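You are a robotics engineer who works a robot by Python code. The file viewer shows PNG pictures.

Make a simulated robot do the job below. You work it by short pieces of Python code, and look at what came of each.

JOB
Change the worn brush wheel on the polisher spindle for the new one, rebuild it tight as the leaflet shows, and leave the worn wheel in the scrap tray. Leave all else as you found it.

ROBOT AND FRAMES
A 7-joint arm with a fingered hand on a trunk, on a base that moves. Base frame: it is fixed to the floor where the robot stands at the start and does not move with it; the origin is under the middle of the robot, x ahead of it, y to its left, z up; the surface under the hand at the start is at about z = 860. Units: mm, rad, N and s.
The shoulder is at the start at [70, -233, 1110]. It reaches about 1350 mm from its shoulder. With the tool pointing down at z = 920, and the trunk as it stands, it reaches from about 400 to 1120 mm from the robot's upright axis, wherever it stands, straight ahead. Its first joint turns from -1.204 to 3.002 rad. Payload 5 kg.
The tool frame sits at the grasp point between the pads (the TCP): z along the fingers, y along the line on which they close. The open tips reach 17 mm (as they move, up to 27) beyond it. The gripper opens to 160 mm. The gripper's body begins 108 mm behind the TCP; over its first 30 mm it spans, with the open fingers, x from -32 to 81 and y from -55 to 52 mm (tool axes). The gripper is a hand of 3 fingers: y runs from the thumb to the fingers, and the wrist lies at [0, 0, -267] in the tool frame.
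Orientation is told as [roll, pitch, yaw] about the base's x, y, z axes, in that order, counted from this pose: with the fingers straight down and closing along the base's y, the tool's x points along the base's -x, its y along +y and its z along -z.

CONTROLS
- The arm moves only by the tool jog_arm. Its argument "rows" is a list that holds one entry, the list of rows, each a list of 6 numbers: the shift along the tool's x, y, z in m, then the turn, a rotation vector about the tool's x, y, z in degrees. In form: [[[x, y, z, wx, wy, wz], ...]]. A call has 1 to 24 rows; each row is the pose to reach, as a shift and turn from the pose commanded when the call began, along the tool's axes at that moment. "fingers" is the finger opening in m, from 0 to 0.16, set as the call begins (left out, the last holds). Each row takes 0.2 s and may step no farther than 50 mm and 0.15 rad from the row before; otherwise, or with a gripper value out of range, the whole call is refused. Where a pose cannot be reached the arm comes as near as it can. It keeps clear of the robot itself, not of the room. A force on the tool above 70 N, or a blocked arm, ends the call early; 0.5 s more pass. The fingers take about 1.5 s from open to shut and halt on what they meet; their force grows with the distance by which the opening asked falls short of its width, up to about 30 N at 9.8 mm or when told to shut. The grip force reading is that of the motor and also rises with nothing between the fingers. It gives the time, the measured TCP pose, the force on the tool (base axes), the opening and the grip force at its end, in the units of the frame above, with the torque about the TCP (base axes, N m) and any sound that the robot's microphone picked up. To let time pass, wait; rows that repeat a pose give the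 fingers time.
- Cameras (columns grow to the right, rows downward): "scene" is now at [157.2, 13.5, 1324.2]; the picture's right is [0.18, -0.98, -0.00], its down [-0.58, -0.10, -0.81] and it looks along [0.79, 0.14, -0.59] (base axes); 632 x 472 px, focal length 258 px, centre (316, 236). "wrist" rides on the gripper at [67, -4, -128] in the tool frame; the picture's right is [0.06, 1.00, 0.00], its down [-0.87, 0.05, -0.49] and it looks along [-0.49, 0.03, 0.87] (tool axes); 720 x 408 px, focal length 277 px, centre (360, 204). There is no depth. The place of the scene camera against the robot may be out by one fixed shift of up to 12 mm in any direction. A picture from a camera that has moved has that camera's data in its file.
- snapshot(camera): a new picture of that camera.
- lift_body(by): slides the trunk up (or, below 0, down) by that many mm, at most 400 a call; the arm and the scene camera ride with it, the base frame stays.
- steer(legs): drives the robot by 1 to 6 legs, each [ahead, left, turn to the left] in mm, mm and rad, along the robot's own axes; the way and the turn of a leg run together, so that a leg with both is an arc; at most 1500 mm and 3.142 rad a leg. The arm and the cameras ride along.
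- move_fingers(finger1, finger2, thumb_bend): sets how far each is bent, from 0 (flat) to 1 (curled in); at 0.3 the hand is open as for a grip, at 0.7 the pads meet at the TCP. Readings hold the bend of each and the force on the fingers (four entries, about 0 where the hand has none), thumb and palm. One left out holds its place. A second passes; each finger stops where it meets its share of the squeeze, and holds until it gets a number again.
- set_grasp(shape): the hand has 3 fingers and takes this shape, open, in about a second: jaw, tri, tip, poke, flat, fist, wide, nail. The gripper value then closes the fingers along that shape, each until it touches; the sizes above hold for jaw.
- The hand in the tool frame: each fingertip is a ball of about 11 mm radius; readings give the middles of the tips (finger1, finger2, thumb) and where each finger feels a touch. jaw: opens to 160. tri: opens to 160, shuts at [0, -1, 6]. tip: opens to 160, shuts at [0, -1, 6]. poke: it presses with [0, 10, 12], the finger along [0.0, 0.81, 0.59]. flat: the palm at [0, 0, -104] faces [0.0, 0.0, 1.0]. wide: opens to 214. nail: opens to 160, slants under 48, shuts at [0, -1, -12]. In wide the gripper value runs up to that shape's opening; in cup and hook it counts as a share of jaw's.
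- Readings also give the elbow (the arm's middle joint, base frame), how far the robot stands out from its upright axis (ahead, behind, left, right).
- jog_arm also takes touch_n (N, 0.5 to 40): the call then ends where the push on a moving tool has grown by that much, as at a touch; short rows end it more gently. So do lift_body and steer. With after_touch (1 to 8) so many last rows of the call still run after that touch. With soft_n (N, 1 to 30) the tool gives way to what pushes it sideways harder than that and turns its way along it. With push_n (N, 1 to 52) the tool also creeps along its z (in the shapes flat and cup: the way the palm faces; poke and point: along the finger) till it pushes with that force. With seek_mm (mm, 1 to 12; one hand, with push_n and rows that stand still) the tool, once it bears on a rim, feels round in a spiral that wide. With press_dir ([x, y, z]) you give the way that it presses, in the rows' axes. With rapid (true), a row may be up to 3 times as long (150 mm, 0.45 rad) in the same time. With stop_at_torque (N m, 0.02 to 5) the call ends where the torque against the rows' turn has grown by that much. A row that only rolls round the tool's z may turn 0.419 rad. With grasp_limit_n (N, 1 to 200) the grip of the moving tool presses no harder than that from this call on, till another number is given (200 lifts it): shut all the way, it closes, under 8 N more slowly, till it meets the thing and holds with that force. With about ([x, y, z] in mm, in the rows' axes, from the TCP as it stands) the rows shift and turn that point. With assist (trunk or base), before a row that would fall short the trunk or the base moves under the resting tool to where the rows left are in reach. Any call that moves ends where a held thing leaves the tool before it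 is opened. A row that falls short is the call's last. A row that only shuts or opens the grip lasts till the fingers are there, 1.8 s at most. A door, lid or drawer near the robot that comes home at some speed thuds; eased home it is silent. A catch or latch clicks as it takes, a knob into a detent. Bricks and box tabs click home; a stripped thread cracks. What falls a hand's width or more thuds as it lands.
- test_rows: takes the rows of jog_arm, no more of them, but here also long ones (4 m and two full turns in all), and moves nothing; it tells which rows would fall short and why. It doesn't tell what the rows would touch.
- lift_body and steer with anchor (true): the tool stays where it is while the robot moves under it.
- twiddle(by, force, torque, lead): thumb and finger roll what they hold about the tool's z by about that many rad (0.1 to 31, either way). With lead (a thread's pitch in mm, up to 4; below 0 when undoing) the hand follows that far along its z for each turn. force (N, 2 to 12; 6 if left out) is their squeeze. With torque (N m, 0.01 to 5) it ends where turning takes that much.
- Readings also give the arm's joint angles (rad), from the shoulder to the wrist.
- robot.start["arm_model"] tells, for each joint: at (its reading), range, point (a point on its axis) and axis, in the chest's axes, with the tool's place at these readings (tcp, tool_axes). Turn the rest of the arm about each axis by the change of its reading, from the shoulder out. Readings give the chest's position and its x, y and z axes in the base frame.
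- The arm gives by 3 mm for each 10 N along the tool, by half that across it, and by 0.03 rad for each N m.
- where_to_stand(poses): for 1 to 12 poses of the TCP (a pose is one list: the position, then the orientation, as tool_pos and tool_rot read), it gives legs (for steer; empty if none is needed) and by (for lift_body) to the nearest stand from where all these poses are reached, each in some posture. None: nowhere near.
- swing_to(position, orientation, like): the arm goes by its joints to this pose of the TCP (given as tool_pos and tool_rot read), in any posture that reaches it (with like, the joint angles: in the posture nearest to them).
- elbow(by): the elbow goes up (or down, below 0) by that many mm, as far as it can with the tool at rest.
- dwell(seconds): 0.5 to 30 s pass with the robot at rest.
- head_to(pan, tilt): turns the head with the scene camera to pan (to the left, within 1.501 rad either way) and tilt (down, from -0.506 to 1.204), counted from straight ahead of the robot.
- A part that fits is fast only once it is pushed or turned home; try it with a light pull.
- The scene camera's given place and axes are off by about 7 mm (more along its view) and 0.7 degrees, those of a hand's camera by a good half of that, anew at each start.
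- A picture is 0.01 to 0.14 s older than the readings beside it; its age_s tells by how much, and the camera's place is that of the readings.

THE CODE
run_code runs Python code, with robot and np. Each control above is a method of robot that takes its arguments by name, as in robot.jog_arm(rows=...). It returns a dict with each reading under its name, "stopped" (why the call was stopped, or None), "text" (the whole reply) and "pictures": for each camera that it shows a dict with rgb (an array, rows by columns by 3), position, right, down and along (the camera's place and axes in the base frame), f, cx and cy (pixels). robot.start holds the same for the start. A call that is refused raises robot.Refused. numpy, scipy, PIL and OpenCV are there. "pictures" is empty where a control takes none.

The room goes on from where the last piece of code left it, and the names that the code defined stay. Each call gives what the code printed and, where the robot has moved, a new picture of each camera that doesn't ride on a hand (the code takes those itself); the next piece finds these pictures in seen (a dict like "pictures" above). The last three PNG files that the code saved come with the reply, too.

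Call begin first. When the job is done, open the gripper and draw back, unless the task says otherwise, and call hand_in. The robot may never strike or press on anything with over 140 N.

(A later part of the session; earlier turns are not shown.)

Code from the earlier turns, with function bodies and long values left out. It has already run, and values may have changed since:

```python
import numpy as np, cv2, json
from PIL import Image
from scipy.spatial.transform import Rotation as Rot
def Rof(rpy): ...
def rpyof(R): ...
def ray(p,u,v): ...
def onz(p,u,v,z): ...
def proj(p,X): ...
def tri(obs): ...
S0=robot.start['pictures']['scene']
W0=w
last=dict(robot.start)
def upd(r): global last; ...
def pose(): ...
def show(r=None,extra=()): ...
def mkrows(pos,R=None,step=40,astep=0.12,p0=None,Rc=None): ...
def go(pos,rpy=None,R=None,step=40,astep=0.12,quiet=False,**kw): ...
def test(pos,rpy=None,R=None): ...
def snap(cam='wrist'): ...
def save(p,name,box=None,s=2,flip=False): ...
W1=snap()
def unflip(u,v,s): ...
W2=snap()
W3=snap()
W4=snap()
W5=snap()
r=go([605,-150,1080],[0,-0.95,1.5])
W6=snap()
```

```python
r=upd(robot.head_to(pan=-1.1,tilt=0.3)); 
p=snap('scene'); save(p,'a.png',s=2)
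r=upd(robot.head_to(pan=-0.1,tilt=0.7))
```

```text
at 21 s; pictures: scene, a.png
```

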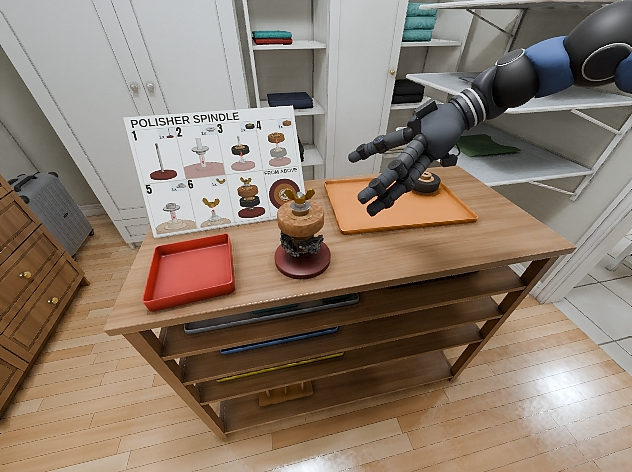

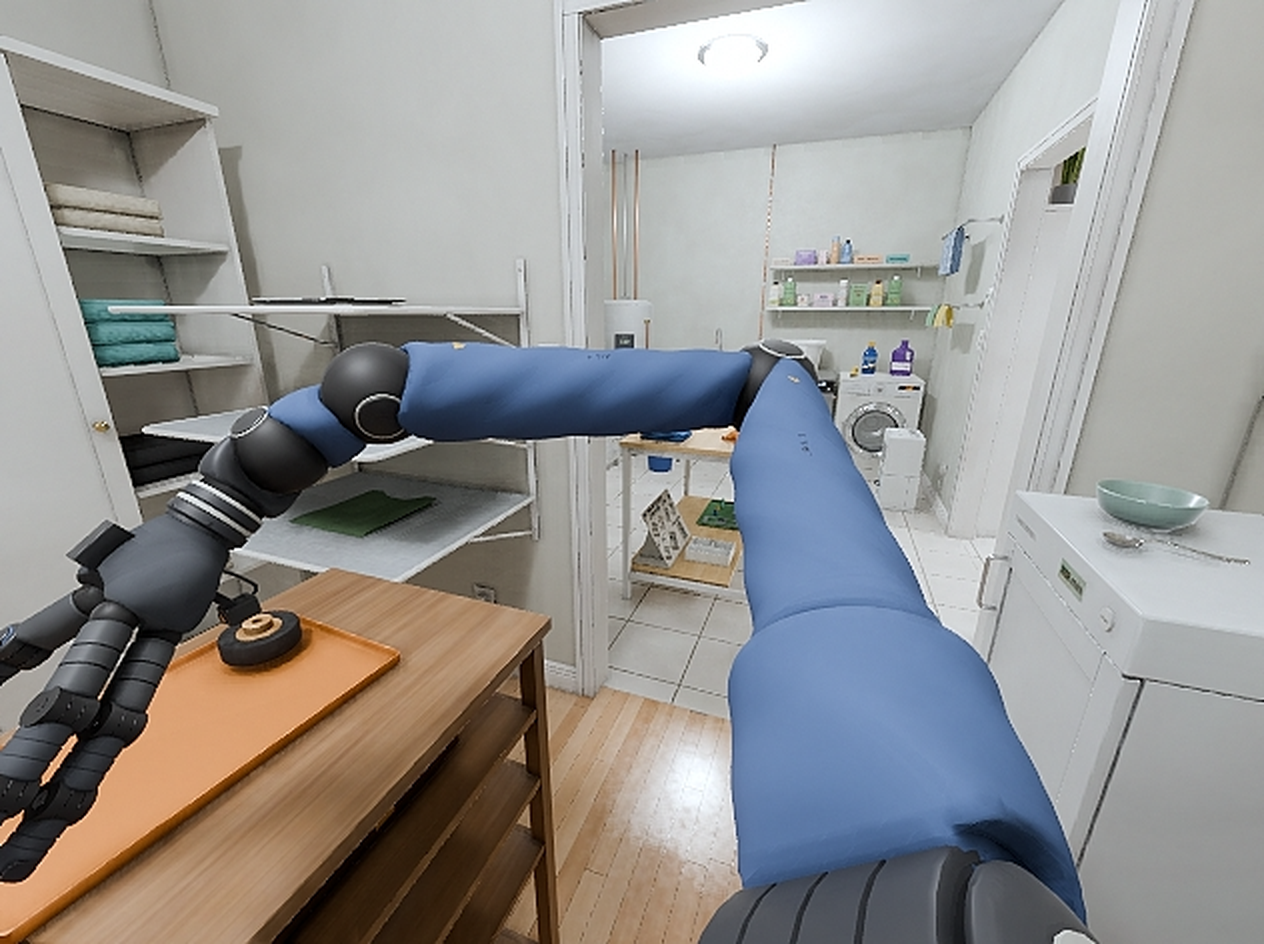

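```python
r=go([605,-110,1010],[0,-0.95,1.5],step=25)
W7=snap(); save(W7,'a.png',box=(240,30,480,290),s=4.5,flip=True)
r=go([605,-125,925],[0,-0.95,1.5],step=25)
W8=snap(); save(W8,'b.png',box=(240,90,480,400),s=4,flip=True)
print(W7['position'],W8['position'])
```

```text
t 22.0 pos [604.2, -108.8, 1008.6] rot [-0.006, -0.945, 1.508] F [-0.5, 0.9, -0.5] M [0.01, -0.01, -0.02] w 159.8 gf 0.0 stop: None
t 23.3 pos [604.9, -127.2, 925.7] rot [-0.003, -0.955, 1.498] F [0.4, 0.2, -0.3] M [0.02, 0.01, -0.01] w 159.8 gf 0.0 stop: None
[ 596.9 -251.6 1028.3] [ 598.1 -270.1  945. ]
at 23 s; pictures: scene, a.png, b.png
```

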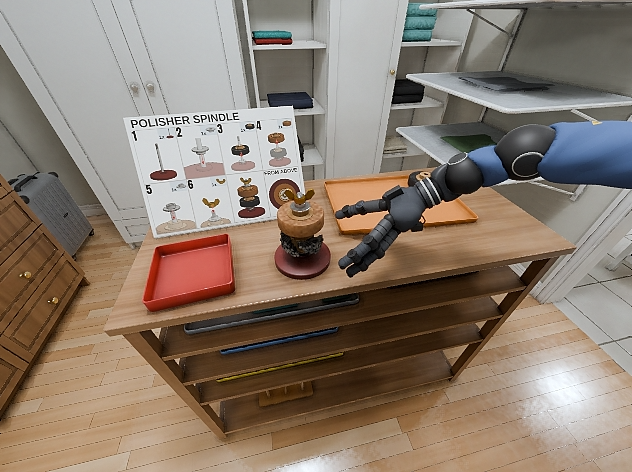

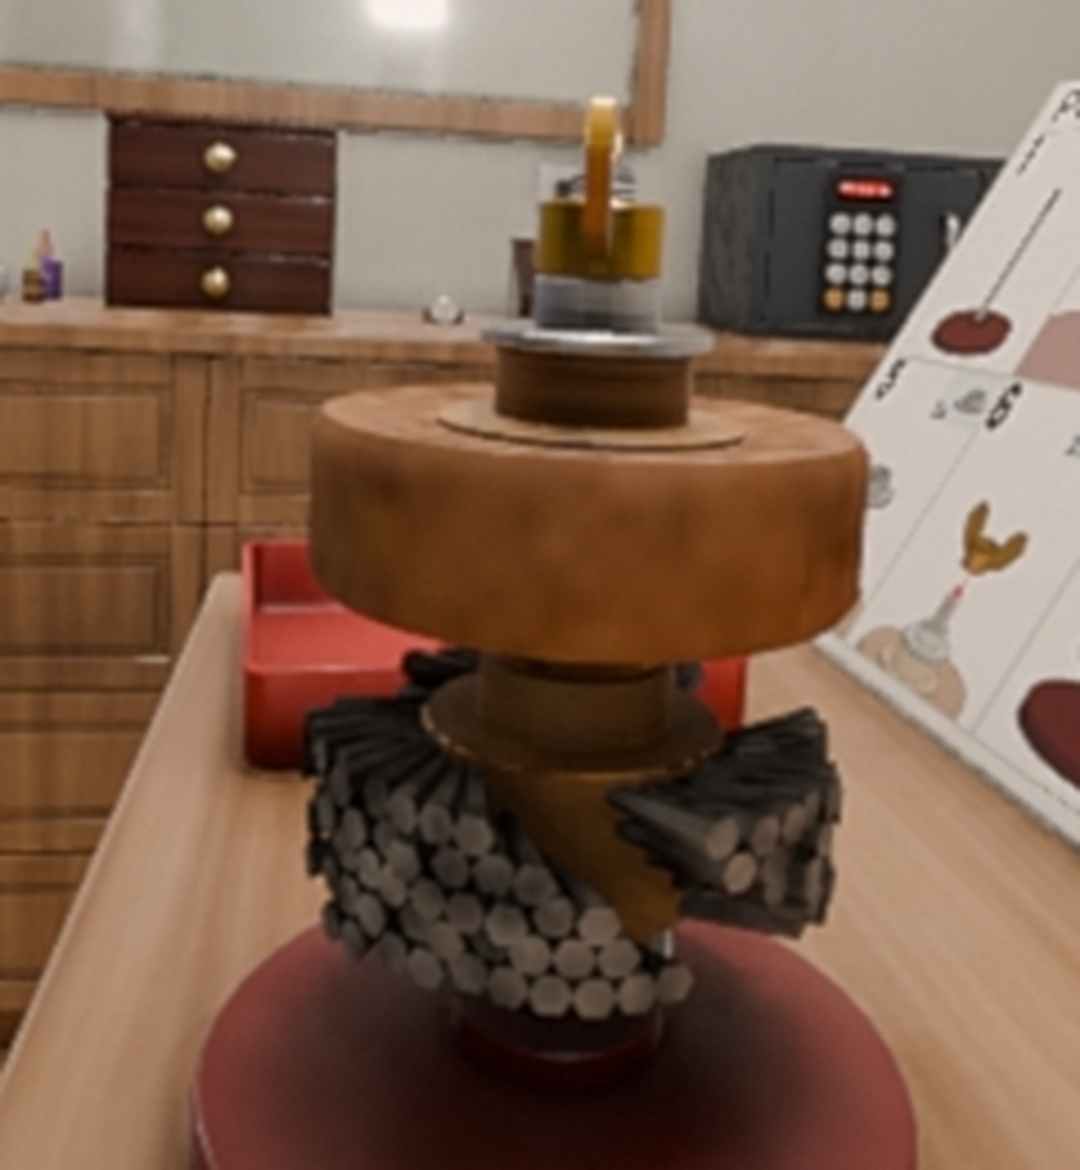

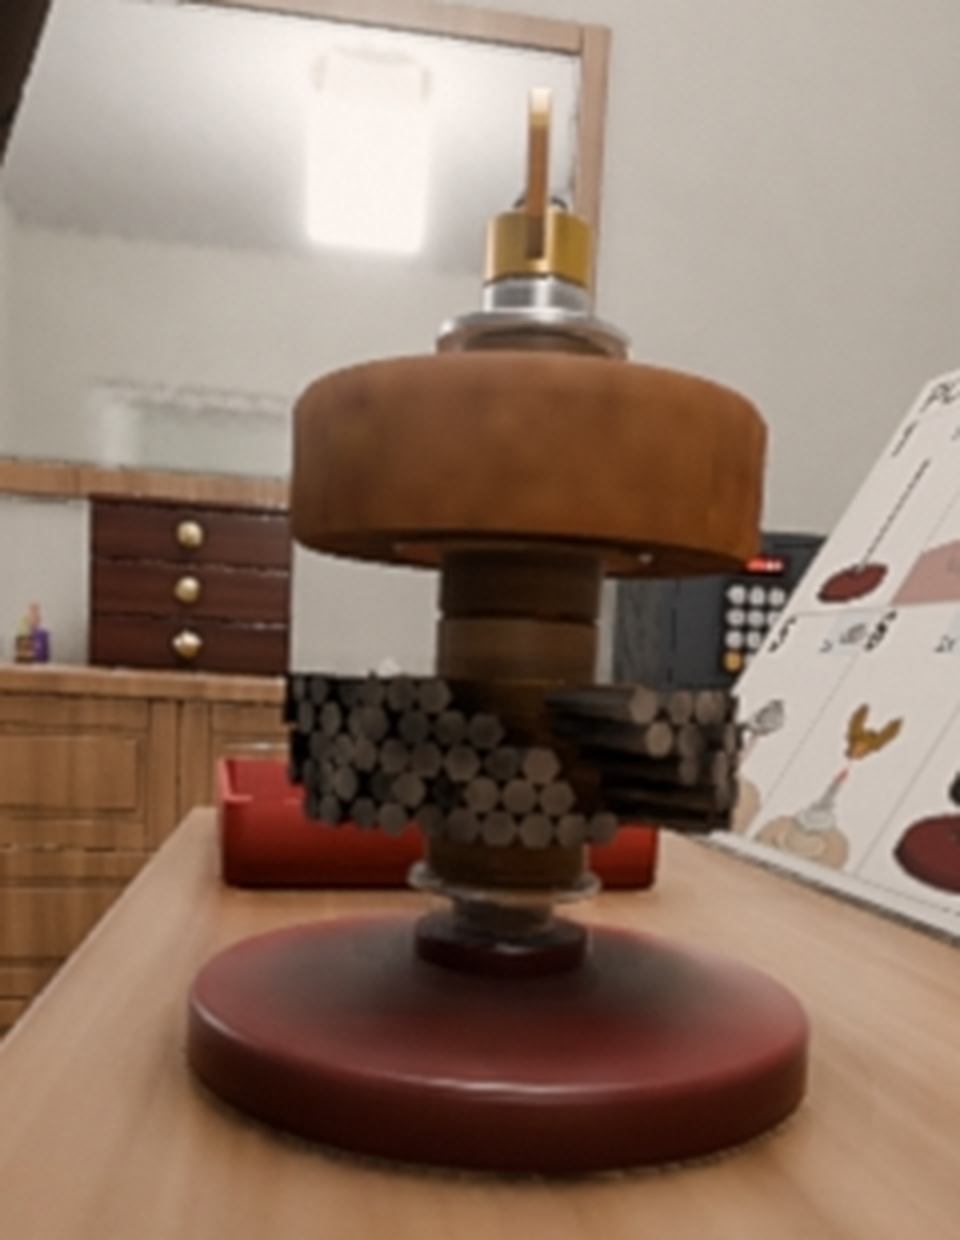

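```python
print(tri([(W0,568.5,103.5),(W4,357.3,145.3),(W5,357.3,184.8)]))
def rect(p,C,z0,z1,half=75,s=6,name='a.png',grid=10):
    n=np.array(C[:2])-p['position'][:2]; n/=np.linalg.norm(n); e=np.array([n[1],-n[0],0])
    a=np.arange(-half,half,1/s); z=np.arange(z1,z0,-1/s)
    A,Z=np.meshgrid(a,z)
    X=np.array([C[0],C[1],0])+A[...,None]*e+Z[...,None]*np.array([0,0,1.])
    uv=proj(p,X).astype(np.float32)-0.5
    im=cv2.remap(p['rgb'],uv[...,0],uv[...,1],cv2.INTER_CUBIC)
    im=np.clip(255*(im/255.)**0.75,0,255).astype(np.uint8)
    for zz in range(int(np.ceil(z0/grid)*grid),int(z1),grid):
        y=int((z1-zz)*s); cv2.line(im,(0,y),(25,y),(0,0,255),1); cv2.putText(im,str(zz),(28,y+4),0,0.45,(0,0,255),1)
        for aa in range(-half//grid*grid,half,grid): cv2.circle(im,(int((aa+half)*s),y),1,(0,255,0),-1)
    cv2.line(im,(half*s,0),(half*s,im.shape[0]),(0,255,255),1)
    Image.fromarray(im).save(name); return e
print(rect(W7,(613,-30),940,1070,name='a.png',s=8,half=70))
print(rect(W8,(613,-30),840,1060,name='b.png',s=6,half=80))
r=go([605,-150,1120],[0,-0.95,1.5],step=35)
```

```text
(array([ 613.06318693,  -33.18594538, 1038.82796232]), [array([0.4, 0.9]), array([-1.4,  0.4]), array([ 1.2, -1.4])])
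[ 0.99737114 -0.07246243  0.        ]
[ 0.99807998 -0.06193832  0.        ]
t 25.0 pos [607.5, -149.1, 1121.5] rot [0.013, -0.952, 1.488] F [-0.2, -0.5, 0.3] M [-0.02, 0.01, 0.01] w 159.8 gf 0.0 stop: None
at 25 s; pictures: scene, a.png, b.png
```

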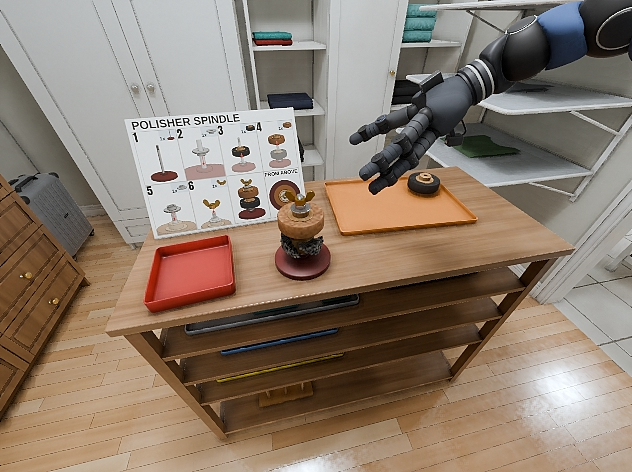

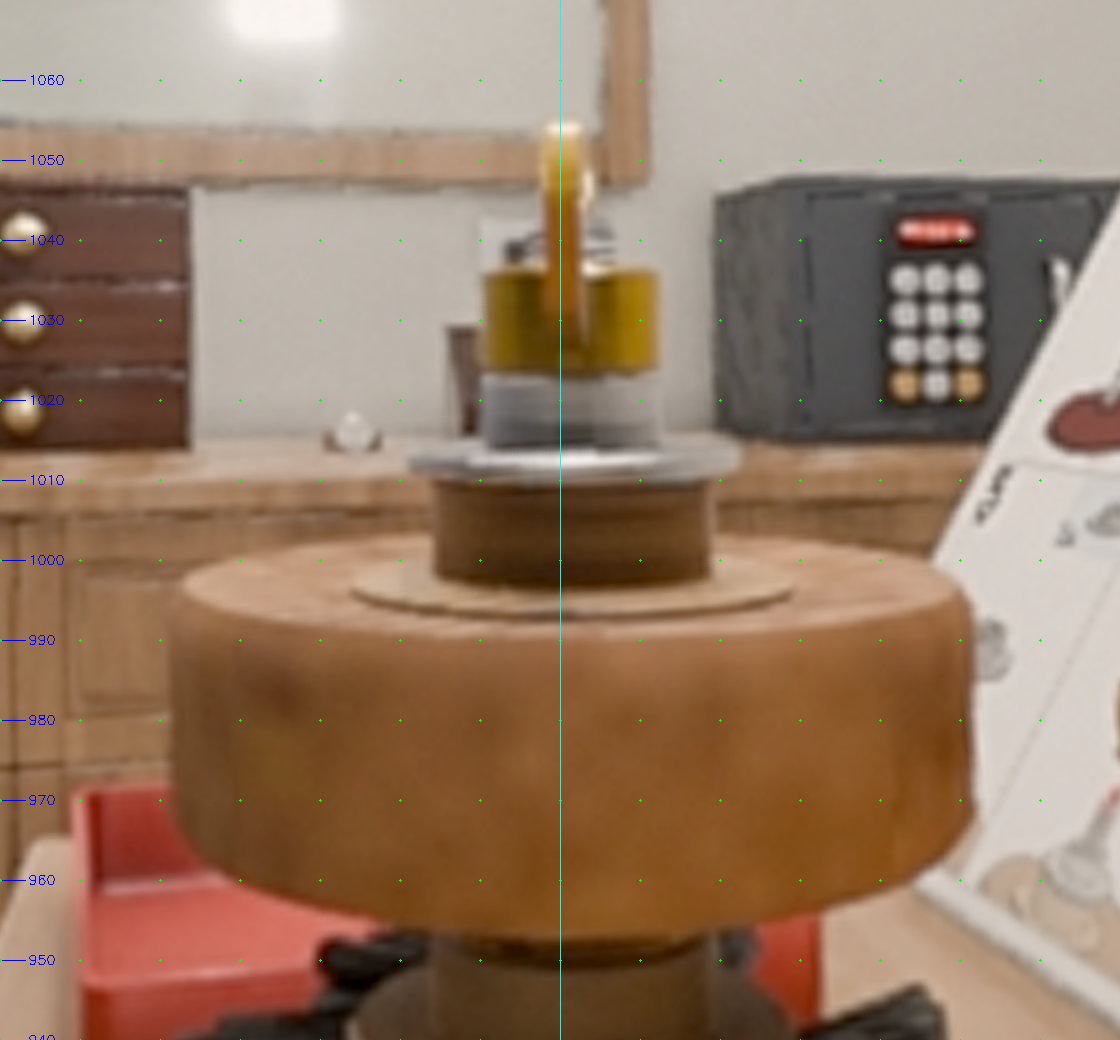

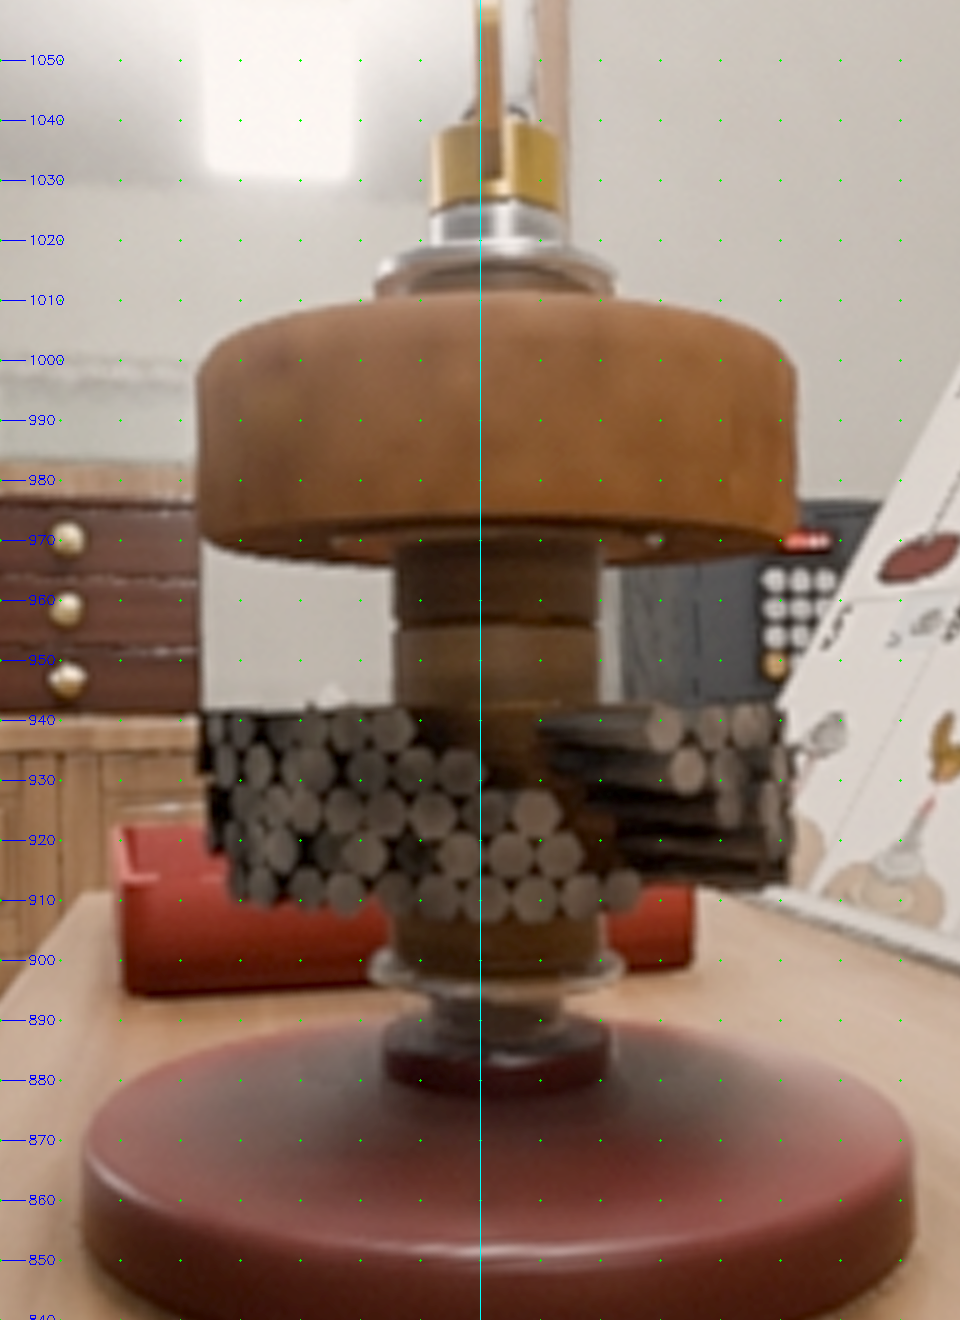

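```python
def snapT(cam='wrist'):
    r=robot.snapshot(camera=cam); p=dict(r['pictures'][cam])
    p['tp']=np.array(last['tool_pos'],float); p['tR']=Rof(last['tool_rot'])
    return p
def roll(ang,dz=0.,step=0.3,**kw):
    # ang: turn about tool z (+ = clockwise from above), dz: along tool z (mm)
    n=max(1,int(np.ceil(abs(ang)/step)))
    assert n<=24
    rows=[[0,0,dz*k/n/1000,0,0,float(np.degrees(ang*k/n))] for k in range(1,n+1)]
    return upd(robot.jog_arm(rows=[rows],**kw))
r=go([613,-60,1130],[0,0,1.5])
r=go([613,-32,1085],[0,0,1.5],step=25)
r=go([613,-32,1085],[0,0,1.5],step=25)
CAL=[]
show(r,['joint angles',"joints allow a turn about the tool's z of"])
print(robot.snapshot(camera='wrist').keys())
CAL.append(snapT())
for yaw in (3.0,4.2,2.2,0.7,-0.3,-1.1):
    r=go([613,-32,1085],[0,0,yaw],quiet=True)
    r=go([613,-32,1085],[0,0,yaw])
    print(r['joint angles'])
    CAL.append(snapT())
ims=[]
for p in CAL:
    ims.append(cv2.resize(p['rgb'][135:235,310:410],None,fx=4,fy=4,interpolation=cv2.INTER_CUBIC))
ims.append(ims[0]*0)
Image.fromarray(np.vstack([np.hstack(ims[:4]),np.hstack(ims[4:])])).save('a.png')
```

```text
t 27.0 pos [612.3, -58.2, 1128.8] rot [-0.003, 0.005, 1.496] F [0.1, 0.0, -0.6] M [0.01, 0.02, 0.02] w 159.8 gf 0.0 stop: None
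t 28.1 pos [612.2, -32.6, 1084.9] rot [-0.001, 0.004, 1.504] F [1.2, 0.7, -0.2] M [0.02, 0.0, 0.0] w 159.8 gf 0.0 stop: None
t 28.5 pos [613.9, -31.8, 1085.8] rot [0.001, -0.007, 1.503] F [0.5, 0.1, 0.0] M [0.03, -0.01, 0.02] w 159.8 gf 0.1 stop: None
t 28.5 pos [613.9, -31.8, 1085.8] rot [0.001, -0.007, 1.503] F [0.5, 0.1, 0.0] M [0.03, -0.01, 0.02] w 159.8 gf 0.1 stop: None
   joint angles [2.524, 0.386, -2.056, 2.011, -1.112, 0.749, 0.08]
   joints allow a turn about the tool's z of [2.967, -3.142]
dict_keys(['stopped', 'text', 'taken', 'pictures'])
t 32.2 pos [613.4, -30.0, 1084.6] rot [0.002, 0.003, 2.998] F [0.2, -0.8, -0.2] M [0.04, -0.04, 0.0] w 159.8 gf 0.0 stop: None
[2.588, 0.346, -2.147, 2.016, -1.005, 0.773, -1.382]
t 35.4 pos [613.3, -31.9, 1084.3] rot [0.004, -0.003, -2.083] F [-0.3, 0.1, 0.3] M [0.02, 0.01, 0.0] w 159.8 gf 0.1 stop: None
[2.594, 0.342, -2.157, 2.018, -1.0, 0.777, -2.588]
t 39.8 pos [611.9, -32.7, 1086.5] rot [0.001, -0.002, 2.196] F [0.4, 1.2, 0.2] M [-0.01, 0.02, 0.0] w 159.8 gf 0.0 stop: None
[2.463, 0.408, -1.97, 2.0, -1.213, 0.728, -0.635]
t 43.2 pos [611.5, -31.2, 1084.0] rot [-0.002, 0.004, 0.699] F [0.2, -0.3, 0.0] M [-0.01, 0.02, -0.04] w 159.8 gf 0.0 stop: None
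[2.454, 0.405, -1.962, 2.002, -1.225, 0.721, 0.862]
t 46.0 pos [614.5, -32.7, 1084.9] rot [0.006, 0.004, -0.301] F [-0.6, -0.8, -0.2] M [0.02, 0.02, 0.02] w 159.8 gf 0.1 stop: None
[2.456, 0.412, -1.965, 1.998, -1.218, 0.721, 1.857]
t 48.2 pos [614.0, -31.9, 1082.6] rot [0.004, -0.004, -1.098] F [0.8, 0.0, -0.6] M [0.03, -0.03, 0.01] w 159.8 gf 0.1 stop: None
[2.45, 0.41, -1.957, 2.005, -1.227, 0.71, 2.66]
at 48 s; pictures: scene, a.png
```

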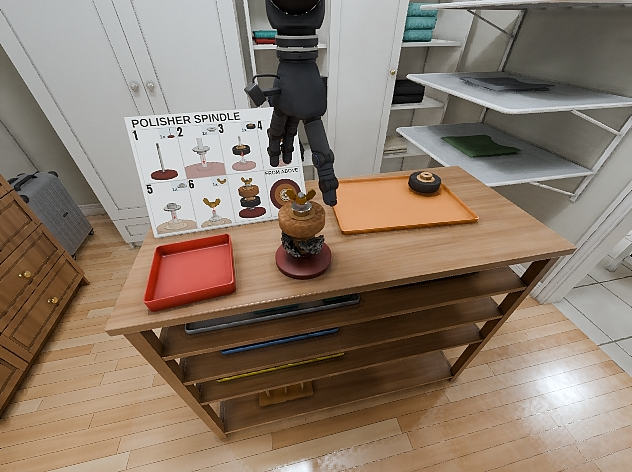

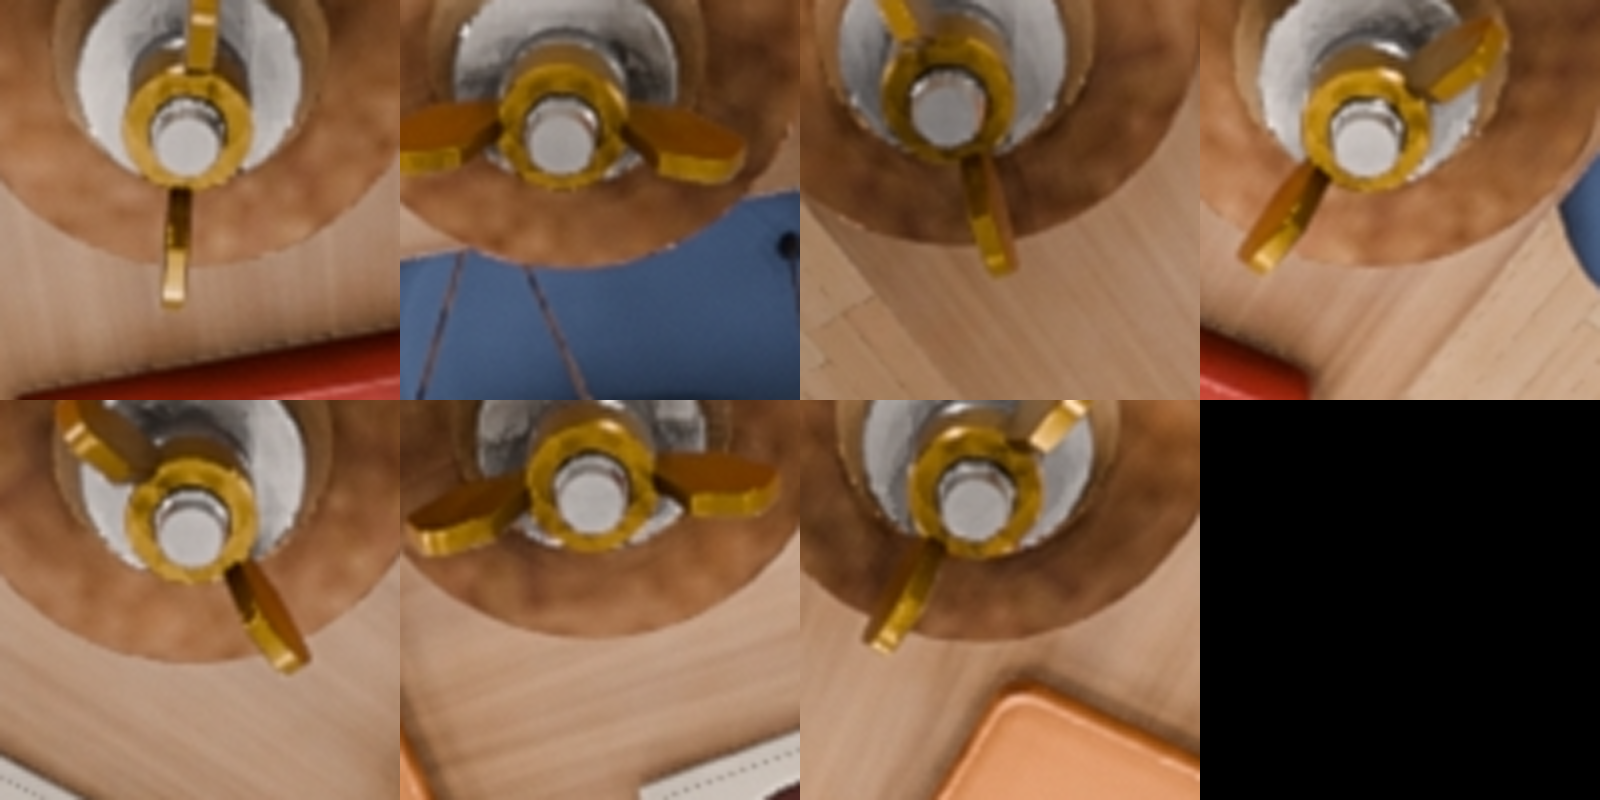

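```python
from scipy.optimize import least_squares
tops=[(356.75,170.0),(350,170.25),(346.75,163),(351.75,171.25),(357.75,168.75),(357.75,160.25),(354,161.75)]
# camera in tool frame from the picture data
for p in CAL[:3]:
    Rc=np.stack([p['right'],p['down'],p['along']],1)
    print(p['tR'].T@(p['position']-p['tp']), (p['tR'].T@Rc).round(4).tolist())
print(tri([(p,*t) for p,t in zip(CAL,tops)]))
views=CAL+[W0,W4,W5,W1,W2,W3,W6,W7,W8]
sift=cv2.SIFT_create(nfeatures=3000,contrastThreshold=0.02)
mask=np.ones((408,720),np.uint8)*255
cv2.fillPoly(mask,[np.array([[30,408],[65,240],[150,150],[210,150],[225,408]]),np.array([[455,408],[480,190],[495,145],[560,145],[645,230],[670,408]])],0)
feats=[]
for p in views:
    g=cv2.cvtColor(p['rgb'],cv2.COLOR_RGB2GRAY)
    g=cv2.resize(g,None,fx=2,fy=2,interpolation=cv2.INTER_CUBIC)
    k,d=sift.detectAndCompute(g,cv2.resize(mask,None,fx=2,fy=2))
    feats.append((np.array([q.pt for q in k])/2+0.25-0.125,d))
bf=cv2.BFMatcher()
M=[]
for i in range(len(views)):
    for j in range(i+1,len(views)):
        m=bf.knnMatch(feats[i][1],feats[j][1],k=2)
        c=0
        for a,b in m:
            if a.distance<0.65*b.distance:
                u=feats[i][0][a.queryIdx]; v=feats[j][0][a.trainIdx]
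                X,e=tri([(views[i],*u),(views[j],*v)])
                d1=(X-views[i]['position'])@views[i]['along']; d2=(X-views[j]['position'])@views[j]['along']
                if max(np.abs(np.array(e)).max(),0)<5 and min(d1,d2)>80:
                    M.append((i,j,u,v)); c+=1
        if c>8: print((i,j,c),end=' ')
print(len(M))
```

```text
[  67.57905904   -4.22147692 -126.48043292] [[0.0634, -0.8692, -0.4904], [0.998, 0.0553, 0.0312], [-0.0, -0.4915, 0.871]]
[  67.24062788   -2.7441625  -127.10459289] [[0.061, -0.8685, -0.4919], [0.9982, 0.0533, 0.0297], [0.0005, -0.4929, 0.8702]]
[  66.29141578   -2.10001646 -128.30887781] [[0.0631, -0.8678, -0.4928], [0.998, 0.0546, 0.0316], [-0.0005, -0.4938, 0.8696]]
(array([ 611.49787976,  -29.82348092, 1044.55284379]), [array([6.8, 0.2]), array([ 7.9, -0.3]), array([5.7, 0. ]), array([ 5.6, -0.1]), array([ 4.9, -0.3]), array([8.3, 2.2]), array([7. , 0.8])])
(0, 1, 9) (0, 3, 40) (0, 4, 98) (0, 5, 16) (0, 6, 10) (0, 7, 21) (0, 8, 12) (0, 9, 36) (0, 10, 20) (0, 11, 29) (0, 12, 31) (0, 13, 48) (0, 14, 38) (1, 2, 13) (1, 3, 19) (2, 6, 15) (3, 4, 35) (3, 8, 9) (3, 9, 14) (3, 10, 18) (3, 11, 17) (3, 12, 24) (3, 13, 34) (3, 14, 30) (4, 5, 85) (4, 6, 36) (4, 7, 55) (4, 8, 97) (4, 9, 109) (4, 10, 100) (4, 11, 98) (4, 12, 97) (4, 13, 136) (4, 14, 33) (5, 6, 20) (5, 7, 62) (5, 8, 80) (5, 9, 87) (5, 10, 39) (5, 11, 49) (5, 12, 40) (5, 13, 60) (5, 14, 16) (6, 8, 19) (6, 9, 32) (6, 10, 16) (6, 11, 27) (6, 12, 27) (7, 8, 15) (7, 9, 13) (7, 10, 14) (7, 13, 15) (8, 9, 221) (8, 10, 89) (8, 11, 50) (8, 12, 62) (8, 13, 45) (8, 14, 14) (9, 10, 82) (9, 11, 71) (9, 12, 54) (9, 13, 73) (9, 14, 17) (10, 11, 276) (10, 12, 192) (10, 13, 51) (10, 14, 24) (11, 12, 392) (11, 13, 68) (11, 14, 44) (12, 13, 47) (12, 14, 35) (13, 14, 334) (13, 15, 68) (14, 15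, 128) 4643
at 48 s; pictures: none, as the robot has not moved
```

```python
def camRT(p):
    Rc=np.stack([p['right'],p['down'],p['along']],1)
    U,_,Vt=np.linalg.svd(Rc); return U@Vt,np.array(p['position'],float)
RT=[camRT(p) for p in views]
I=np.array([m[0] for m in M]);J=np.array([m[1] for m in M]);UU=np.array([m[2] for m in M]);VV=np.array([m[3] for m in M])
f0=276.7
def nrm(U,f): return np.c_[(U[:,0]-360)/f,(U[:,1]-204)/f,np.ones(len(U))]
topobs=[(i,t) for i,t in enumerate(tops)]+[(7,(568.5,103.5)),(8,(357.3,145.3)),(9,(357.3,184.8))]
def model(x):
    dR=Rot.from_rotvec(x[:3]).as_matrix(); dt=x[3:6]
    pv=x[10:].reshape(-1,6)
    Rs=np.array([Rot.from_rotvec(pv[k,:3]).as_matrix()@R@dR for k,(R,t) in enumerate(RT)])
    Ts=np.array([t+R@dt+pv[k,3:] for k,(R,t) in enumerate(RT)])
    return Rs,Ts,pv
def res(x):
    Rs,Ts,pv=model(x); f=f0+x[6]
    a=np.einsum('nij,nj->ni',Rs[I],nrm(UU,f)); b=np.einsum('nij,nj->ni',Rs[J],nrm(VV,f))
    t=Ts[J]-Ts[I]
    ta=np.cross(t,a); tb=np.cross(t,b)
    e=(b*ta).sum(1)
    la=np.einsum('nji,nj->ni',Rs[J],ta)[:,:2]; lb=np.einsum('nji,nj->ni',Rs[I],tb)[:,:2]
    r1=e/np.sqrt((la**2).sum(1)+(lb**2).sum(1))*f/0.5
    r2=[]
    for i,uv in topobs:
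        d=Rs[i].T@(x[7:10]-Ts[i]); r2+=list((np.array([360+f*d[0]/d[2],204+f*d[1]/d[2]])-uv)/0.3)
    return np.r_[r1,r2,(pv[:,:3]/0.002).ravel(),(pv[:,3:]/0.5).ravel(),x[:3]/0.01,x[3:6]/5,x[6]/0.5]
x0=np.zeros(10+6*len(views)); x0[7:10]=[612,-30,1042]
sol=least_squares(res,x0,loss='soft_l1',x_scale=np.r_[[.002]*3,[1]*7,([.002]*3+[1]*3)*len(views)])
x=sol.x; print('rot deg',np.degrees(x[:3]),'dt',x[3:6],'df',x[6],'top',x[7:10])
rr=res(x); print(np.median(np.abs(rr[:len(M)]))*.5, (rr[len(M):len(M)+20]*.3).round(2))
print(np.c_[x[10:].reshape(-1,6)[:,:3]*1000,x[10:].reshape(-1,6)[:,3:]].round(1))
```

```text
rot deg [-0.22680688  0.12720252  0.15412691] dt [ 3.51372535 -1.56837177 -1.93775274] df 0.29455001429348304 top [ 610.8809094   -29.37611127 1041.15754204]
0.14855621249004233 [ 0.67  0.15  0.28 -0.1   0.18 -0.05  0.28 -0.17  0.01 -0.07  1.3  -0.02
  0.11 -0.13  0.63  1.09 -0.62  0.16 -0.12 -0.48]
[[-1.3  2.1  0.2 -0.3  0.3  0.4]
 [ 0.6  0.2 -0.5  0.2 -0.9  1.1]
 [ 3.3  1.2 -0.3 -0.9 -0.4 -1.2]
 [ 0.8  0.2 -1.1 -0.   0.1  0.5]
 [-1.9  0.7  0.4 -0.   0.1 -0.6]
 [ 1.3 -1.3  0.9  0.5  0.3  0.2]
 [-1.6 -0.5  0.2 -0.   0.6 -0. ]
 [-1.7  1.1 -0.3 -0.6  0.   1.1]
 [ 0.9  0.1 -0.8  0.2 -1.  -0.2]
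 [ 1.  -2.2  2.  -0.3  0.5 -1.5]
 [-0.1  0.6  1.   0.2 -0.1  0. ]
 [ 0.9  0.4 -0.5  0.2  0.2 -0.4]
 [-0.7  0.   0.7 -0.2 -0.5  0.1]
 [ 0.5 -0.4 -0.6  0.2 -0.1 -0.3]
 [-0.2  0.8 -1.4  0.8  0.1  0.7]
 [ 1.1  0.   0.8  0.  -0.1 -0.3]]
at 48 s; pictures: none, as the robot has not moved
```

```python
dRc=Rot.from_rotvec(x[:3]).as_matrix(); dtc=x[3:6].copy()
def fix(p):
    R,t=camRT(p); q=dict(p); R2=R@dRc
    q['position']=t+R@dtc; q['right'],q['down'],q['along']=R2.T; return q
def wsnap(): return fix(snapT())
SP=np.array([610.9,-29.4]); ZT=1041.2
def topview(p,C,z,half=50,s=8,name=None,grid=10,gamma=0.8):
    a=np.arange(-half,half,1/s)
    B,A=np.meshgrid(a,a)  # rows: -x ; cols: -y
    X=np.stack([C[0]-A,C[1]-B,np.full_like(A,z)],-1)
    uv=proj(p,X).astype(np.float32)-0.5
    im=cv2.remap(p['rgb'],uv[...,0],uv[...,1],cv2.INTER_CUBIC)
    im=np.clip(255*(im/255.)**gamma,0,255).astype(np.uint8)
    for i in range(-(half//grid)*grid,half,grid):
        for j in range(-(half//grid)*grid,half,grid): cv2.circle(im,(int((i+half)*s),int((j+half)*s)),1,(0,255,0),-1)
    cv2.drawMarker(im,(int(half*s),int(half*s)),(0,0,255),cv2.MARKER_CROSS,14,1)
    if name: Image.fromarray(im).save(name)
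    return im
def vplane(p,C,ang,z0,z1,half=45,s=10,grid=5):
    e=np.array([np.cos(ang),np.sin(ang),0])
    a=np.arange(-half,half,1/s); z=np.arange(z1,z0,-1/s)
    A,Z=np.meshgrid(a,z)
    X=np.array([C[0],C[1],0])+A[...,None]*e+Z[...,None]*np.array([0,0,1.])
    uv=proj(p,X).astype(np.float32)-0.5
    im=cv2.remap(p['rgb'],uv[...,0],uv[...,1],cv2.INTER_CUBIC)
    for zz in range(int(np.ceil(z0/grid)*grid),int(z1),grid):
        y=int((z1-zz)*s); cv2.putText(im,str(zz),(2,y+4),0,0.4,(0,0,255),1)
        for aa in range(-half//grid*grid,half,grid): cv2.circle(im,(int((aa+half)*s),y),1,(0,255,0),-1)
    return im
Image.fromarray(np.hstack([topview(fix(CAL[0]),SP,1050,40),topview(fix(CAL[5]),SP,1050,40)])).save('a.png')
Image.fromarray(vplane(fix(S0) if 0 else fix(W1),SP,1.42,1000,1070)).save('b.png')
r=go([611,-29.4,1110],[0,0,1.42])
for sh in ('tip','nail','tri','jaw'):
    r=upd(robot.set_grasp(shape=sh))
    for wd in (0.04,0.022,0.005):
        r=upd(robot.jog_arm(rows=[[[0]*6]],fingers=wd))
        print(sh,wd,r['grip_width'],r['fingertips'],r['bend'])
        if wd==0.022: globals()['H_'+sh]=(snap('scene'),wsnap())
Image.fromarray(np.vstack([np.hstack([H_tip[1]['rgb'],H_nail[1]['rgb']]),np.hstack([H_tri[1]['rgb'],H_jaw[1]['rgb']])])).save('c.png')
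```

```text
t 52.8 pos [609.1, -28.7, 1111.3] rot [0.009, -0.001, 1.419] F [-0.4, 0.0, -0.9] M [-0.01, -0.02, -0.02] w 159.8 gf 0.0 stop: None
tip 0.04 38.3 [[15.4, 26.2, 4.7], [-15.4, 26.3, 5.5], [-0.5, -28.1, 2.9]] [0.62, 0.62, 0.6]
tip 0.022 20.9 [[14.6, 20.7, 6.0], [-14.5, 19.4, 6.1], [0.4, -21.0, 3.8]] [0.65, 0.65, 0.65]
tip 0.005 4.8 [[15.3, 11.2, 5.0], [-14.6, 10.9, 5.3], [0.2, -10.0, 4.0]] [0.7, 0.7, 0.71]
nail 0.04 39.9 [[15.2, 29.9, -12.5], [-14.6, 29.2, -12.1], [-0.2, -32.0, -12.8]] [0.65, 0.65, 0.5]
nail 0.022 21.8 [[15.5, 22.1, -10.4], [-15.0, 21.8, -11.9], [0.3, -23.1, -13.5]] [0.7, 0.7, 0.55]
nail 0.005 5.1 [[16.1, 13.0, -10.7], [-15.6, 12.2, -10.5], [0.2, -14.8, -13.8]] [0.73, 0.73, 0.6]
tri 0.04 38.1 [[15.4, 26.2, 4.8], [-15.5, 27.5, 5.1], [0.3, -29.6, 3.2]] [0.62, 0.62, 0.6]
tri 0.022 20.0 [[15.4, 21.2, 7.0], [-15.4, 21.1, 6.9], [0.5, -22.8, 4.7]] [0.65, 0.65, 0.65]
tri 0.005 5.0 [[15.5, 13.2, 5.4], [-14.9, 13.1, 5.4], [0.2, -14.8, 5.0]] [0.69, 0.69, 0.69]
jaw 0.04 41.6 [[14.6, 30.1, 6.3], [-14.8, 29.9, 6.1], [0.1, -32.4, 3.8]] [0.6, 0.6, 0.6]
jaw 0.022 22.6 [[15.3, 21.2, 6.2], [-15.4, 21.0, 6.2], [0.2, -23.2, 5.4]] [0.65, 0.65, 0.64]
jaw 0.005 5.5 [[14.9, 10.8, 5.8], [-14.5, 12.6, 6.0], [-0.1, -12.0, 4.0]] [0.7, 0.69, 0.69]
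at 78 s; pictures: scene, a.png, b.png, c.png
```

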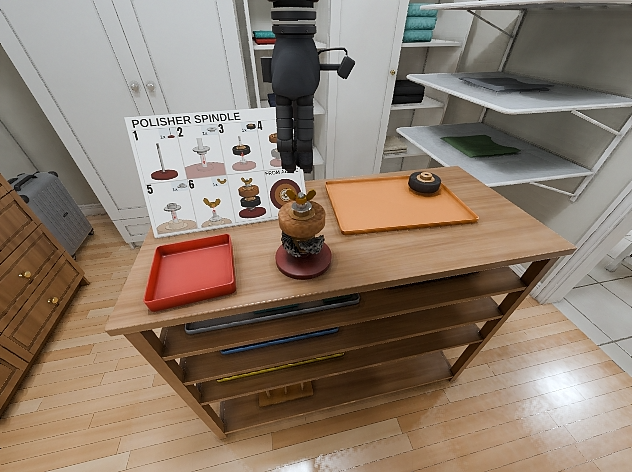

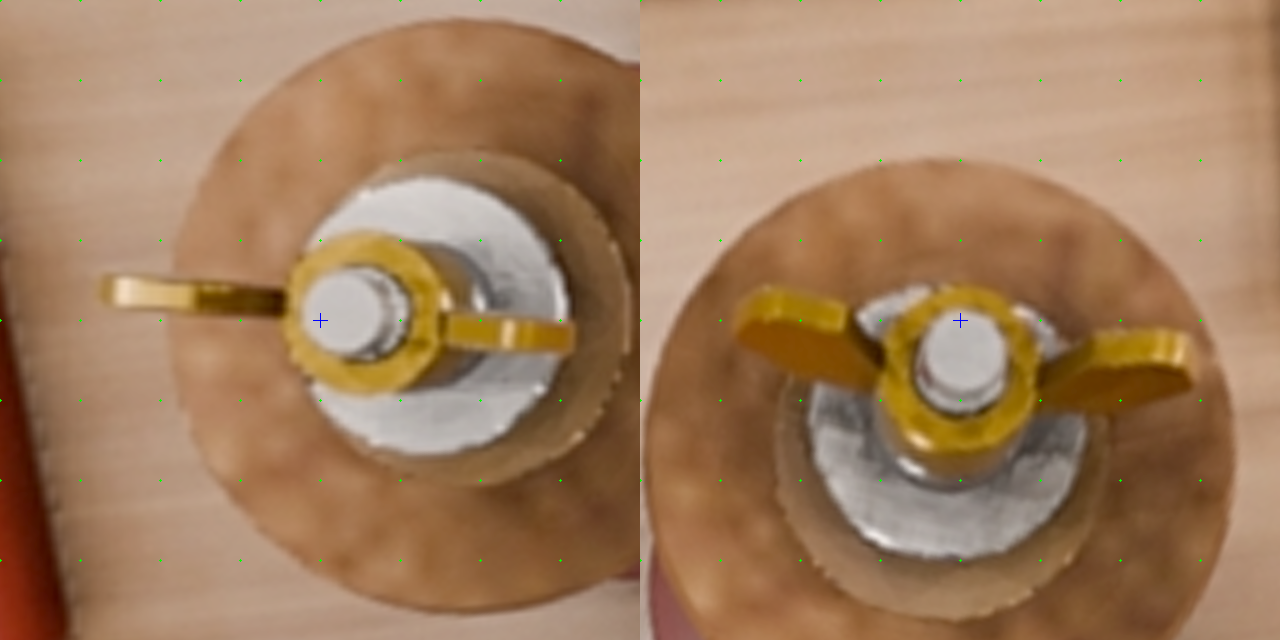

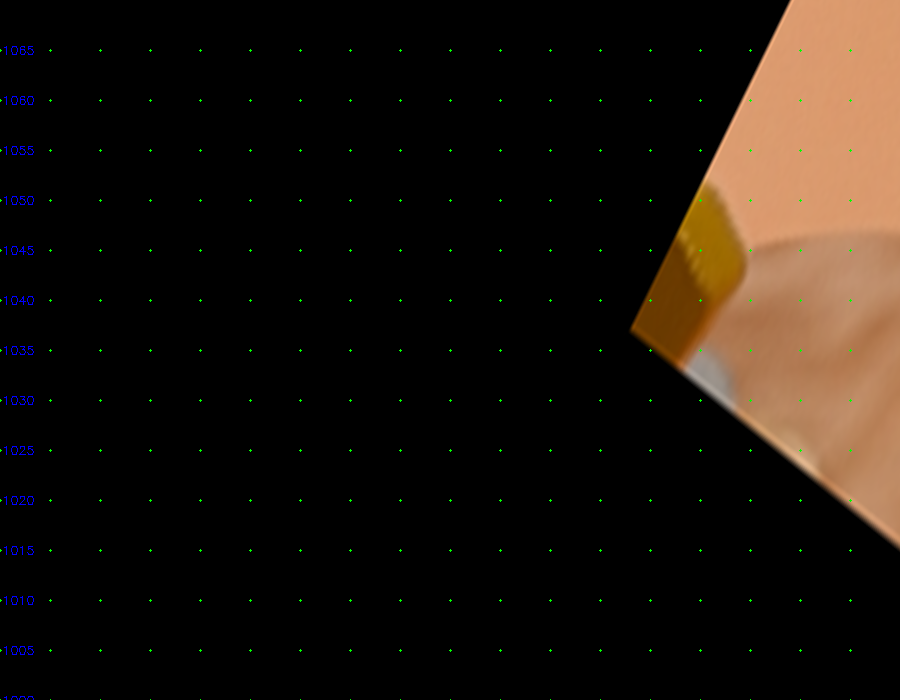

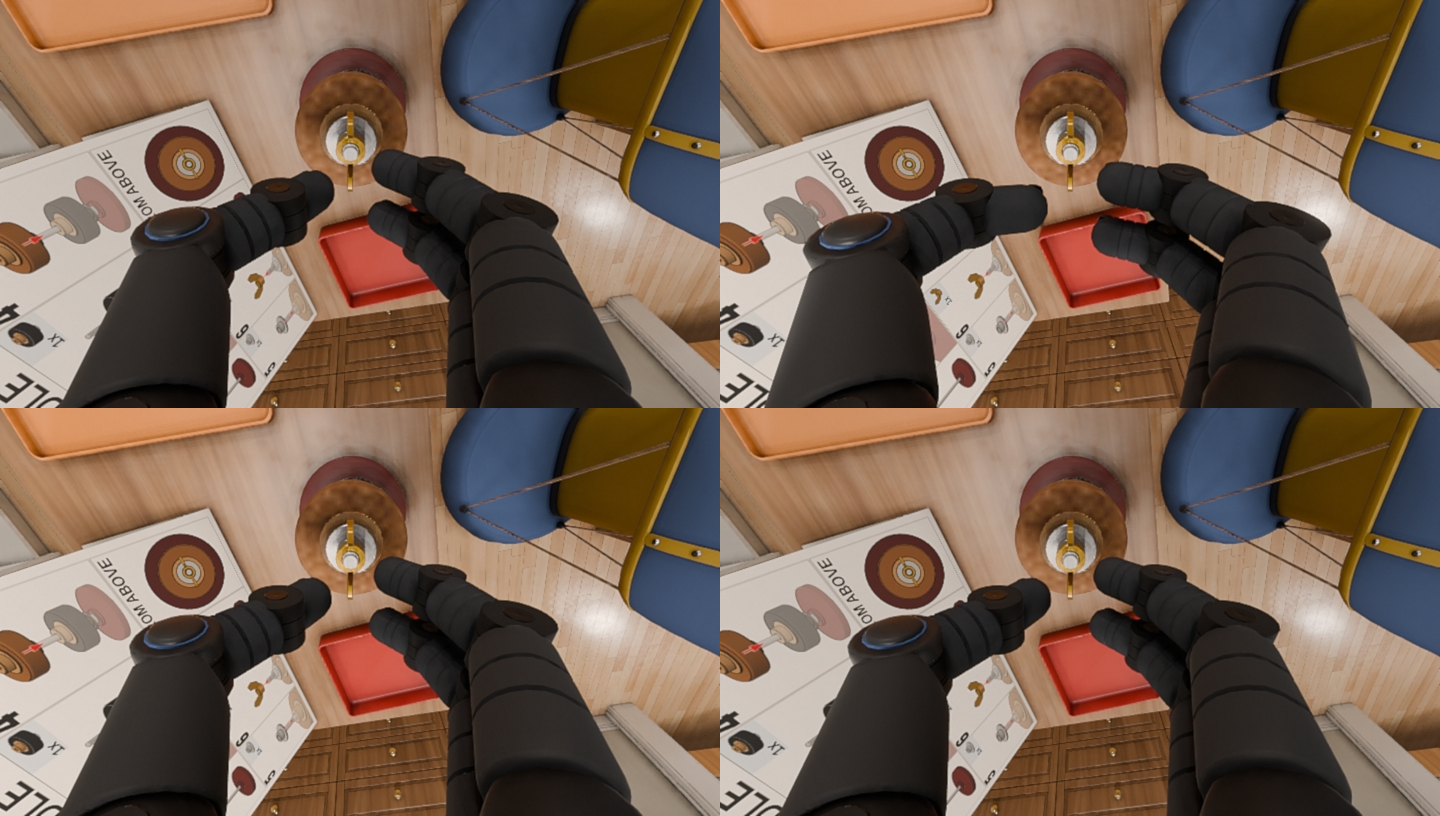

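```python
CMD=[pose()[0].copy(),pose()[1].copy()]
def rel(P,R):
    p0,R0_=CMD
    return [float(v) for v in np.r_[R0_.T@(np.array(P,float)-p0)/1000,np.degrees(Rot.from_matrix(R0_.T@R).as_rotvec())]]
def path(poses,**kw):
    rows=[rel(P,R) for P,R in poses]
    r=upd(robot.jog_arm(rows=[rows],**kw))
    if r['stopped'] or 'push_n' in kw or 'soft_n' in kw:
        CMD[0],CMD[1]=pose()
    else:
        CMD[0],CMD[1]=np.array(poses[-1][0],float),poses[-1][1].copy()
    return r
def interp(P,R,step=40,astep=0.12,frm=None):
    p0,Ra=frm or CMD
    rv=Rot.from_matrix(Ra.T@R).as_rotvec(); d=np.array(P,float)-p0
    n=max(1,int(np.ceil(max(np.linalg.norm(d)/step,np.linalg.norm(rv)/astep))))
    return [(p0+d*k/n,Ra@Rot.from_rotvec(rv*k/n).as_matrix()) for k in range(1,n+1)]
def mv(P=None,yaw=None,R=None,step=40,astep=0.12,hold=0,quiet=False,**kw):
    if P is None: P=CMD[0]
    if yaw is not None: R=Rof([0,0,yaw])
    if R is None: R=CMD[1]
    ps=interp(P,R,step,astep); ps+= [ps[-1]]*hold
    while ps:
        r=path(ps[:24],**kw); ps=ps[24:]
        if r['stopped']: break
    if not quiet or r['stopped']: show(r)
    return r
def err():
    p,R=pose(); return np.r_[p-CMD[0],Rot.from_matrix(R@CMD[1].T).as_rotvec()*1000]
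def shift_px(a,b,box=(320,100,385,175)):
    A=cv2.cvtColor(a['rgb'],cv2.COLOR_RGB2GRAY).astype(np.float32)[box[1]:box[3],box[0]:box[2]]
    B=cv2.cvtColor(b['rgb'],cv2.COLOR_RGB2GRAY).astype(np.float32)[box[1]:box[3],box[0]:box[2]]
    Wm=np.eye(2,3,dtype=np.float32)
    cv2.findTransformECC(A,B,Wm,cv2.MOTION_TRANSLATION); return Wm[:,2]
mv(fingers=0.08)
P0=np.array([611,-29.4,1100.]);E=[];ref=None
for d in ([10,0,0],[-10,0,0],[0,10,0],[0,-10,0],[0,0,10],[0,0,-10]):
    mv(P0+d,1.475,quiet=True); e1=err()
    mv(P0,1.475,quiet=True); e=err(); p=wsnap()
    if ref is None: ref=p
    print(d,e1.round(1),e.round(1),shift_px(ref,p).round(2),(p['position']-ref['position']).round(1)); E+=[e,e1]
print(np.mean(E,0).round(2),np.std(E,0).round(2))
```

```text
t 78.7 pos [609.0, -28.8, 1111.2] rot [0.009, 0.0, 1.417] F [0.2, 0.1, 0.5] M [-0.02, 0.01, -0.02] w 79.6 gf 0.1 stop: None
[10, 0, 0] [ 1.1 -0.3 -1.3 -2.   0.2 -2. ] [-1.  -0.1  0.5  0.5 -5.1 -4. ] [ 0. -0.] [0. 0. 0.]
[-10, 0, 0] [ 0.  -1.   0.4  0.5 -5.1 -4. ] [ 0.7  0.4 -1.   2.9 -1.3 -3. ] [ 1.29 -0.38] [ 2.8  0.  -1.6]
[0, 10, 0] [ 1.5 -0.2  0.3  2.7 -3.3 -3. ] [ 2.  -1.6  1.1  3.7 -3.4 -3. ] [2.29 1.08] [ 2.7 -1.1  1.3]
[0, -10, 0] [ 0.8 -0.5  0.1  2.7 -3.3 -3. ] [ 0.2 -1.6 -0.2  0.7 -3.1 -3. ] [0.43 1.02] [ 1.9 -0.5 -0.7]
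[0, 0, 10] [-0.9 -1.2  0.5  0.6 -4.1 -3. ] [-0.7 -2.  -1.5  1.7 -3.2 -3. ] [0.16 0.9 ] [ 1.7 -0.1 -1.2]
[0, 0, -10] [ 0.  -1.1  1.6  1.7 -3.2 -3. ] [ 0.8  0.4  0.7 -0.2 -2.  -1. ] [ 1.11 -0.8 ] [ 1.5  0.3 -0.8]
[ 0.38 -0.73  0.1   1.29 -3.06 -2.92] [0.91 0.77 0.91 1.52 1.42 0.76]
at 87 s; pictures: scene
```

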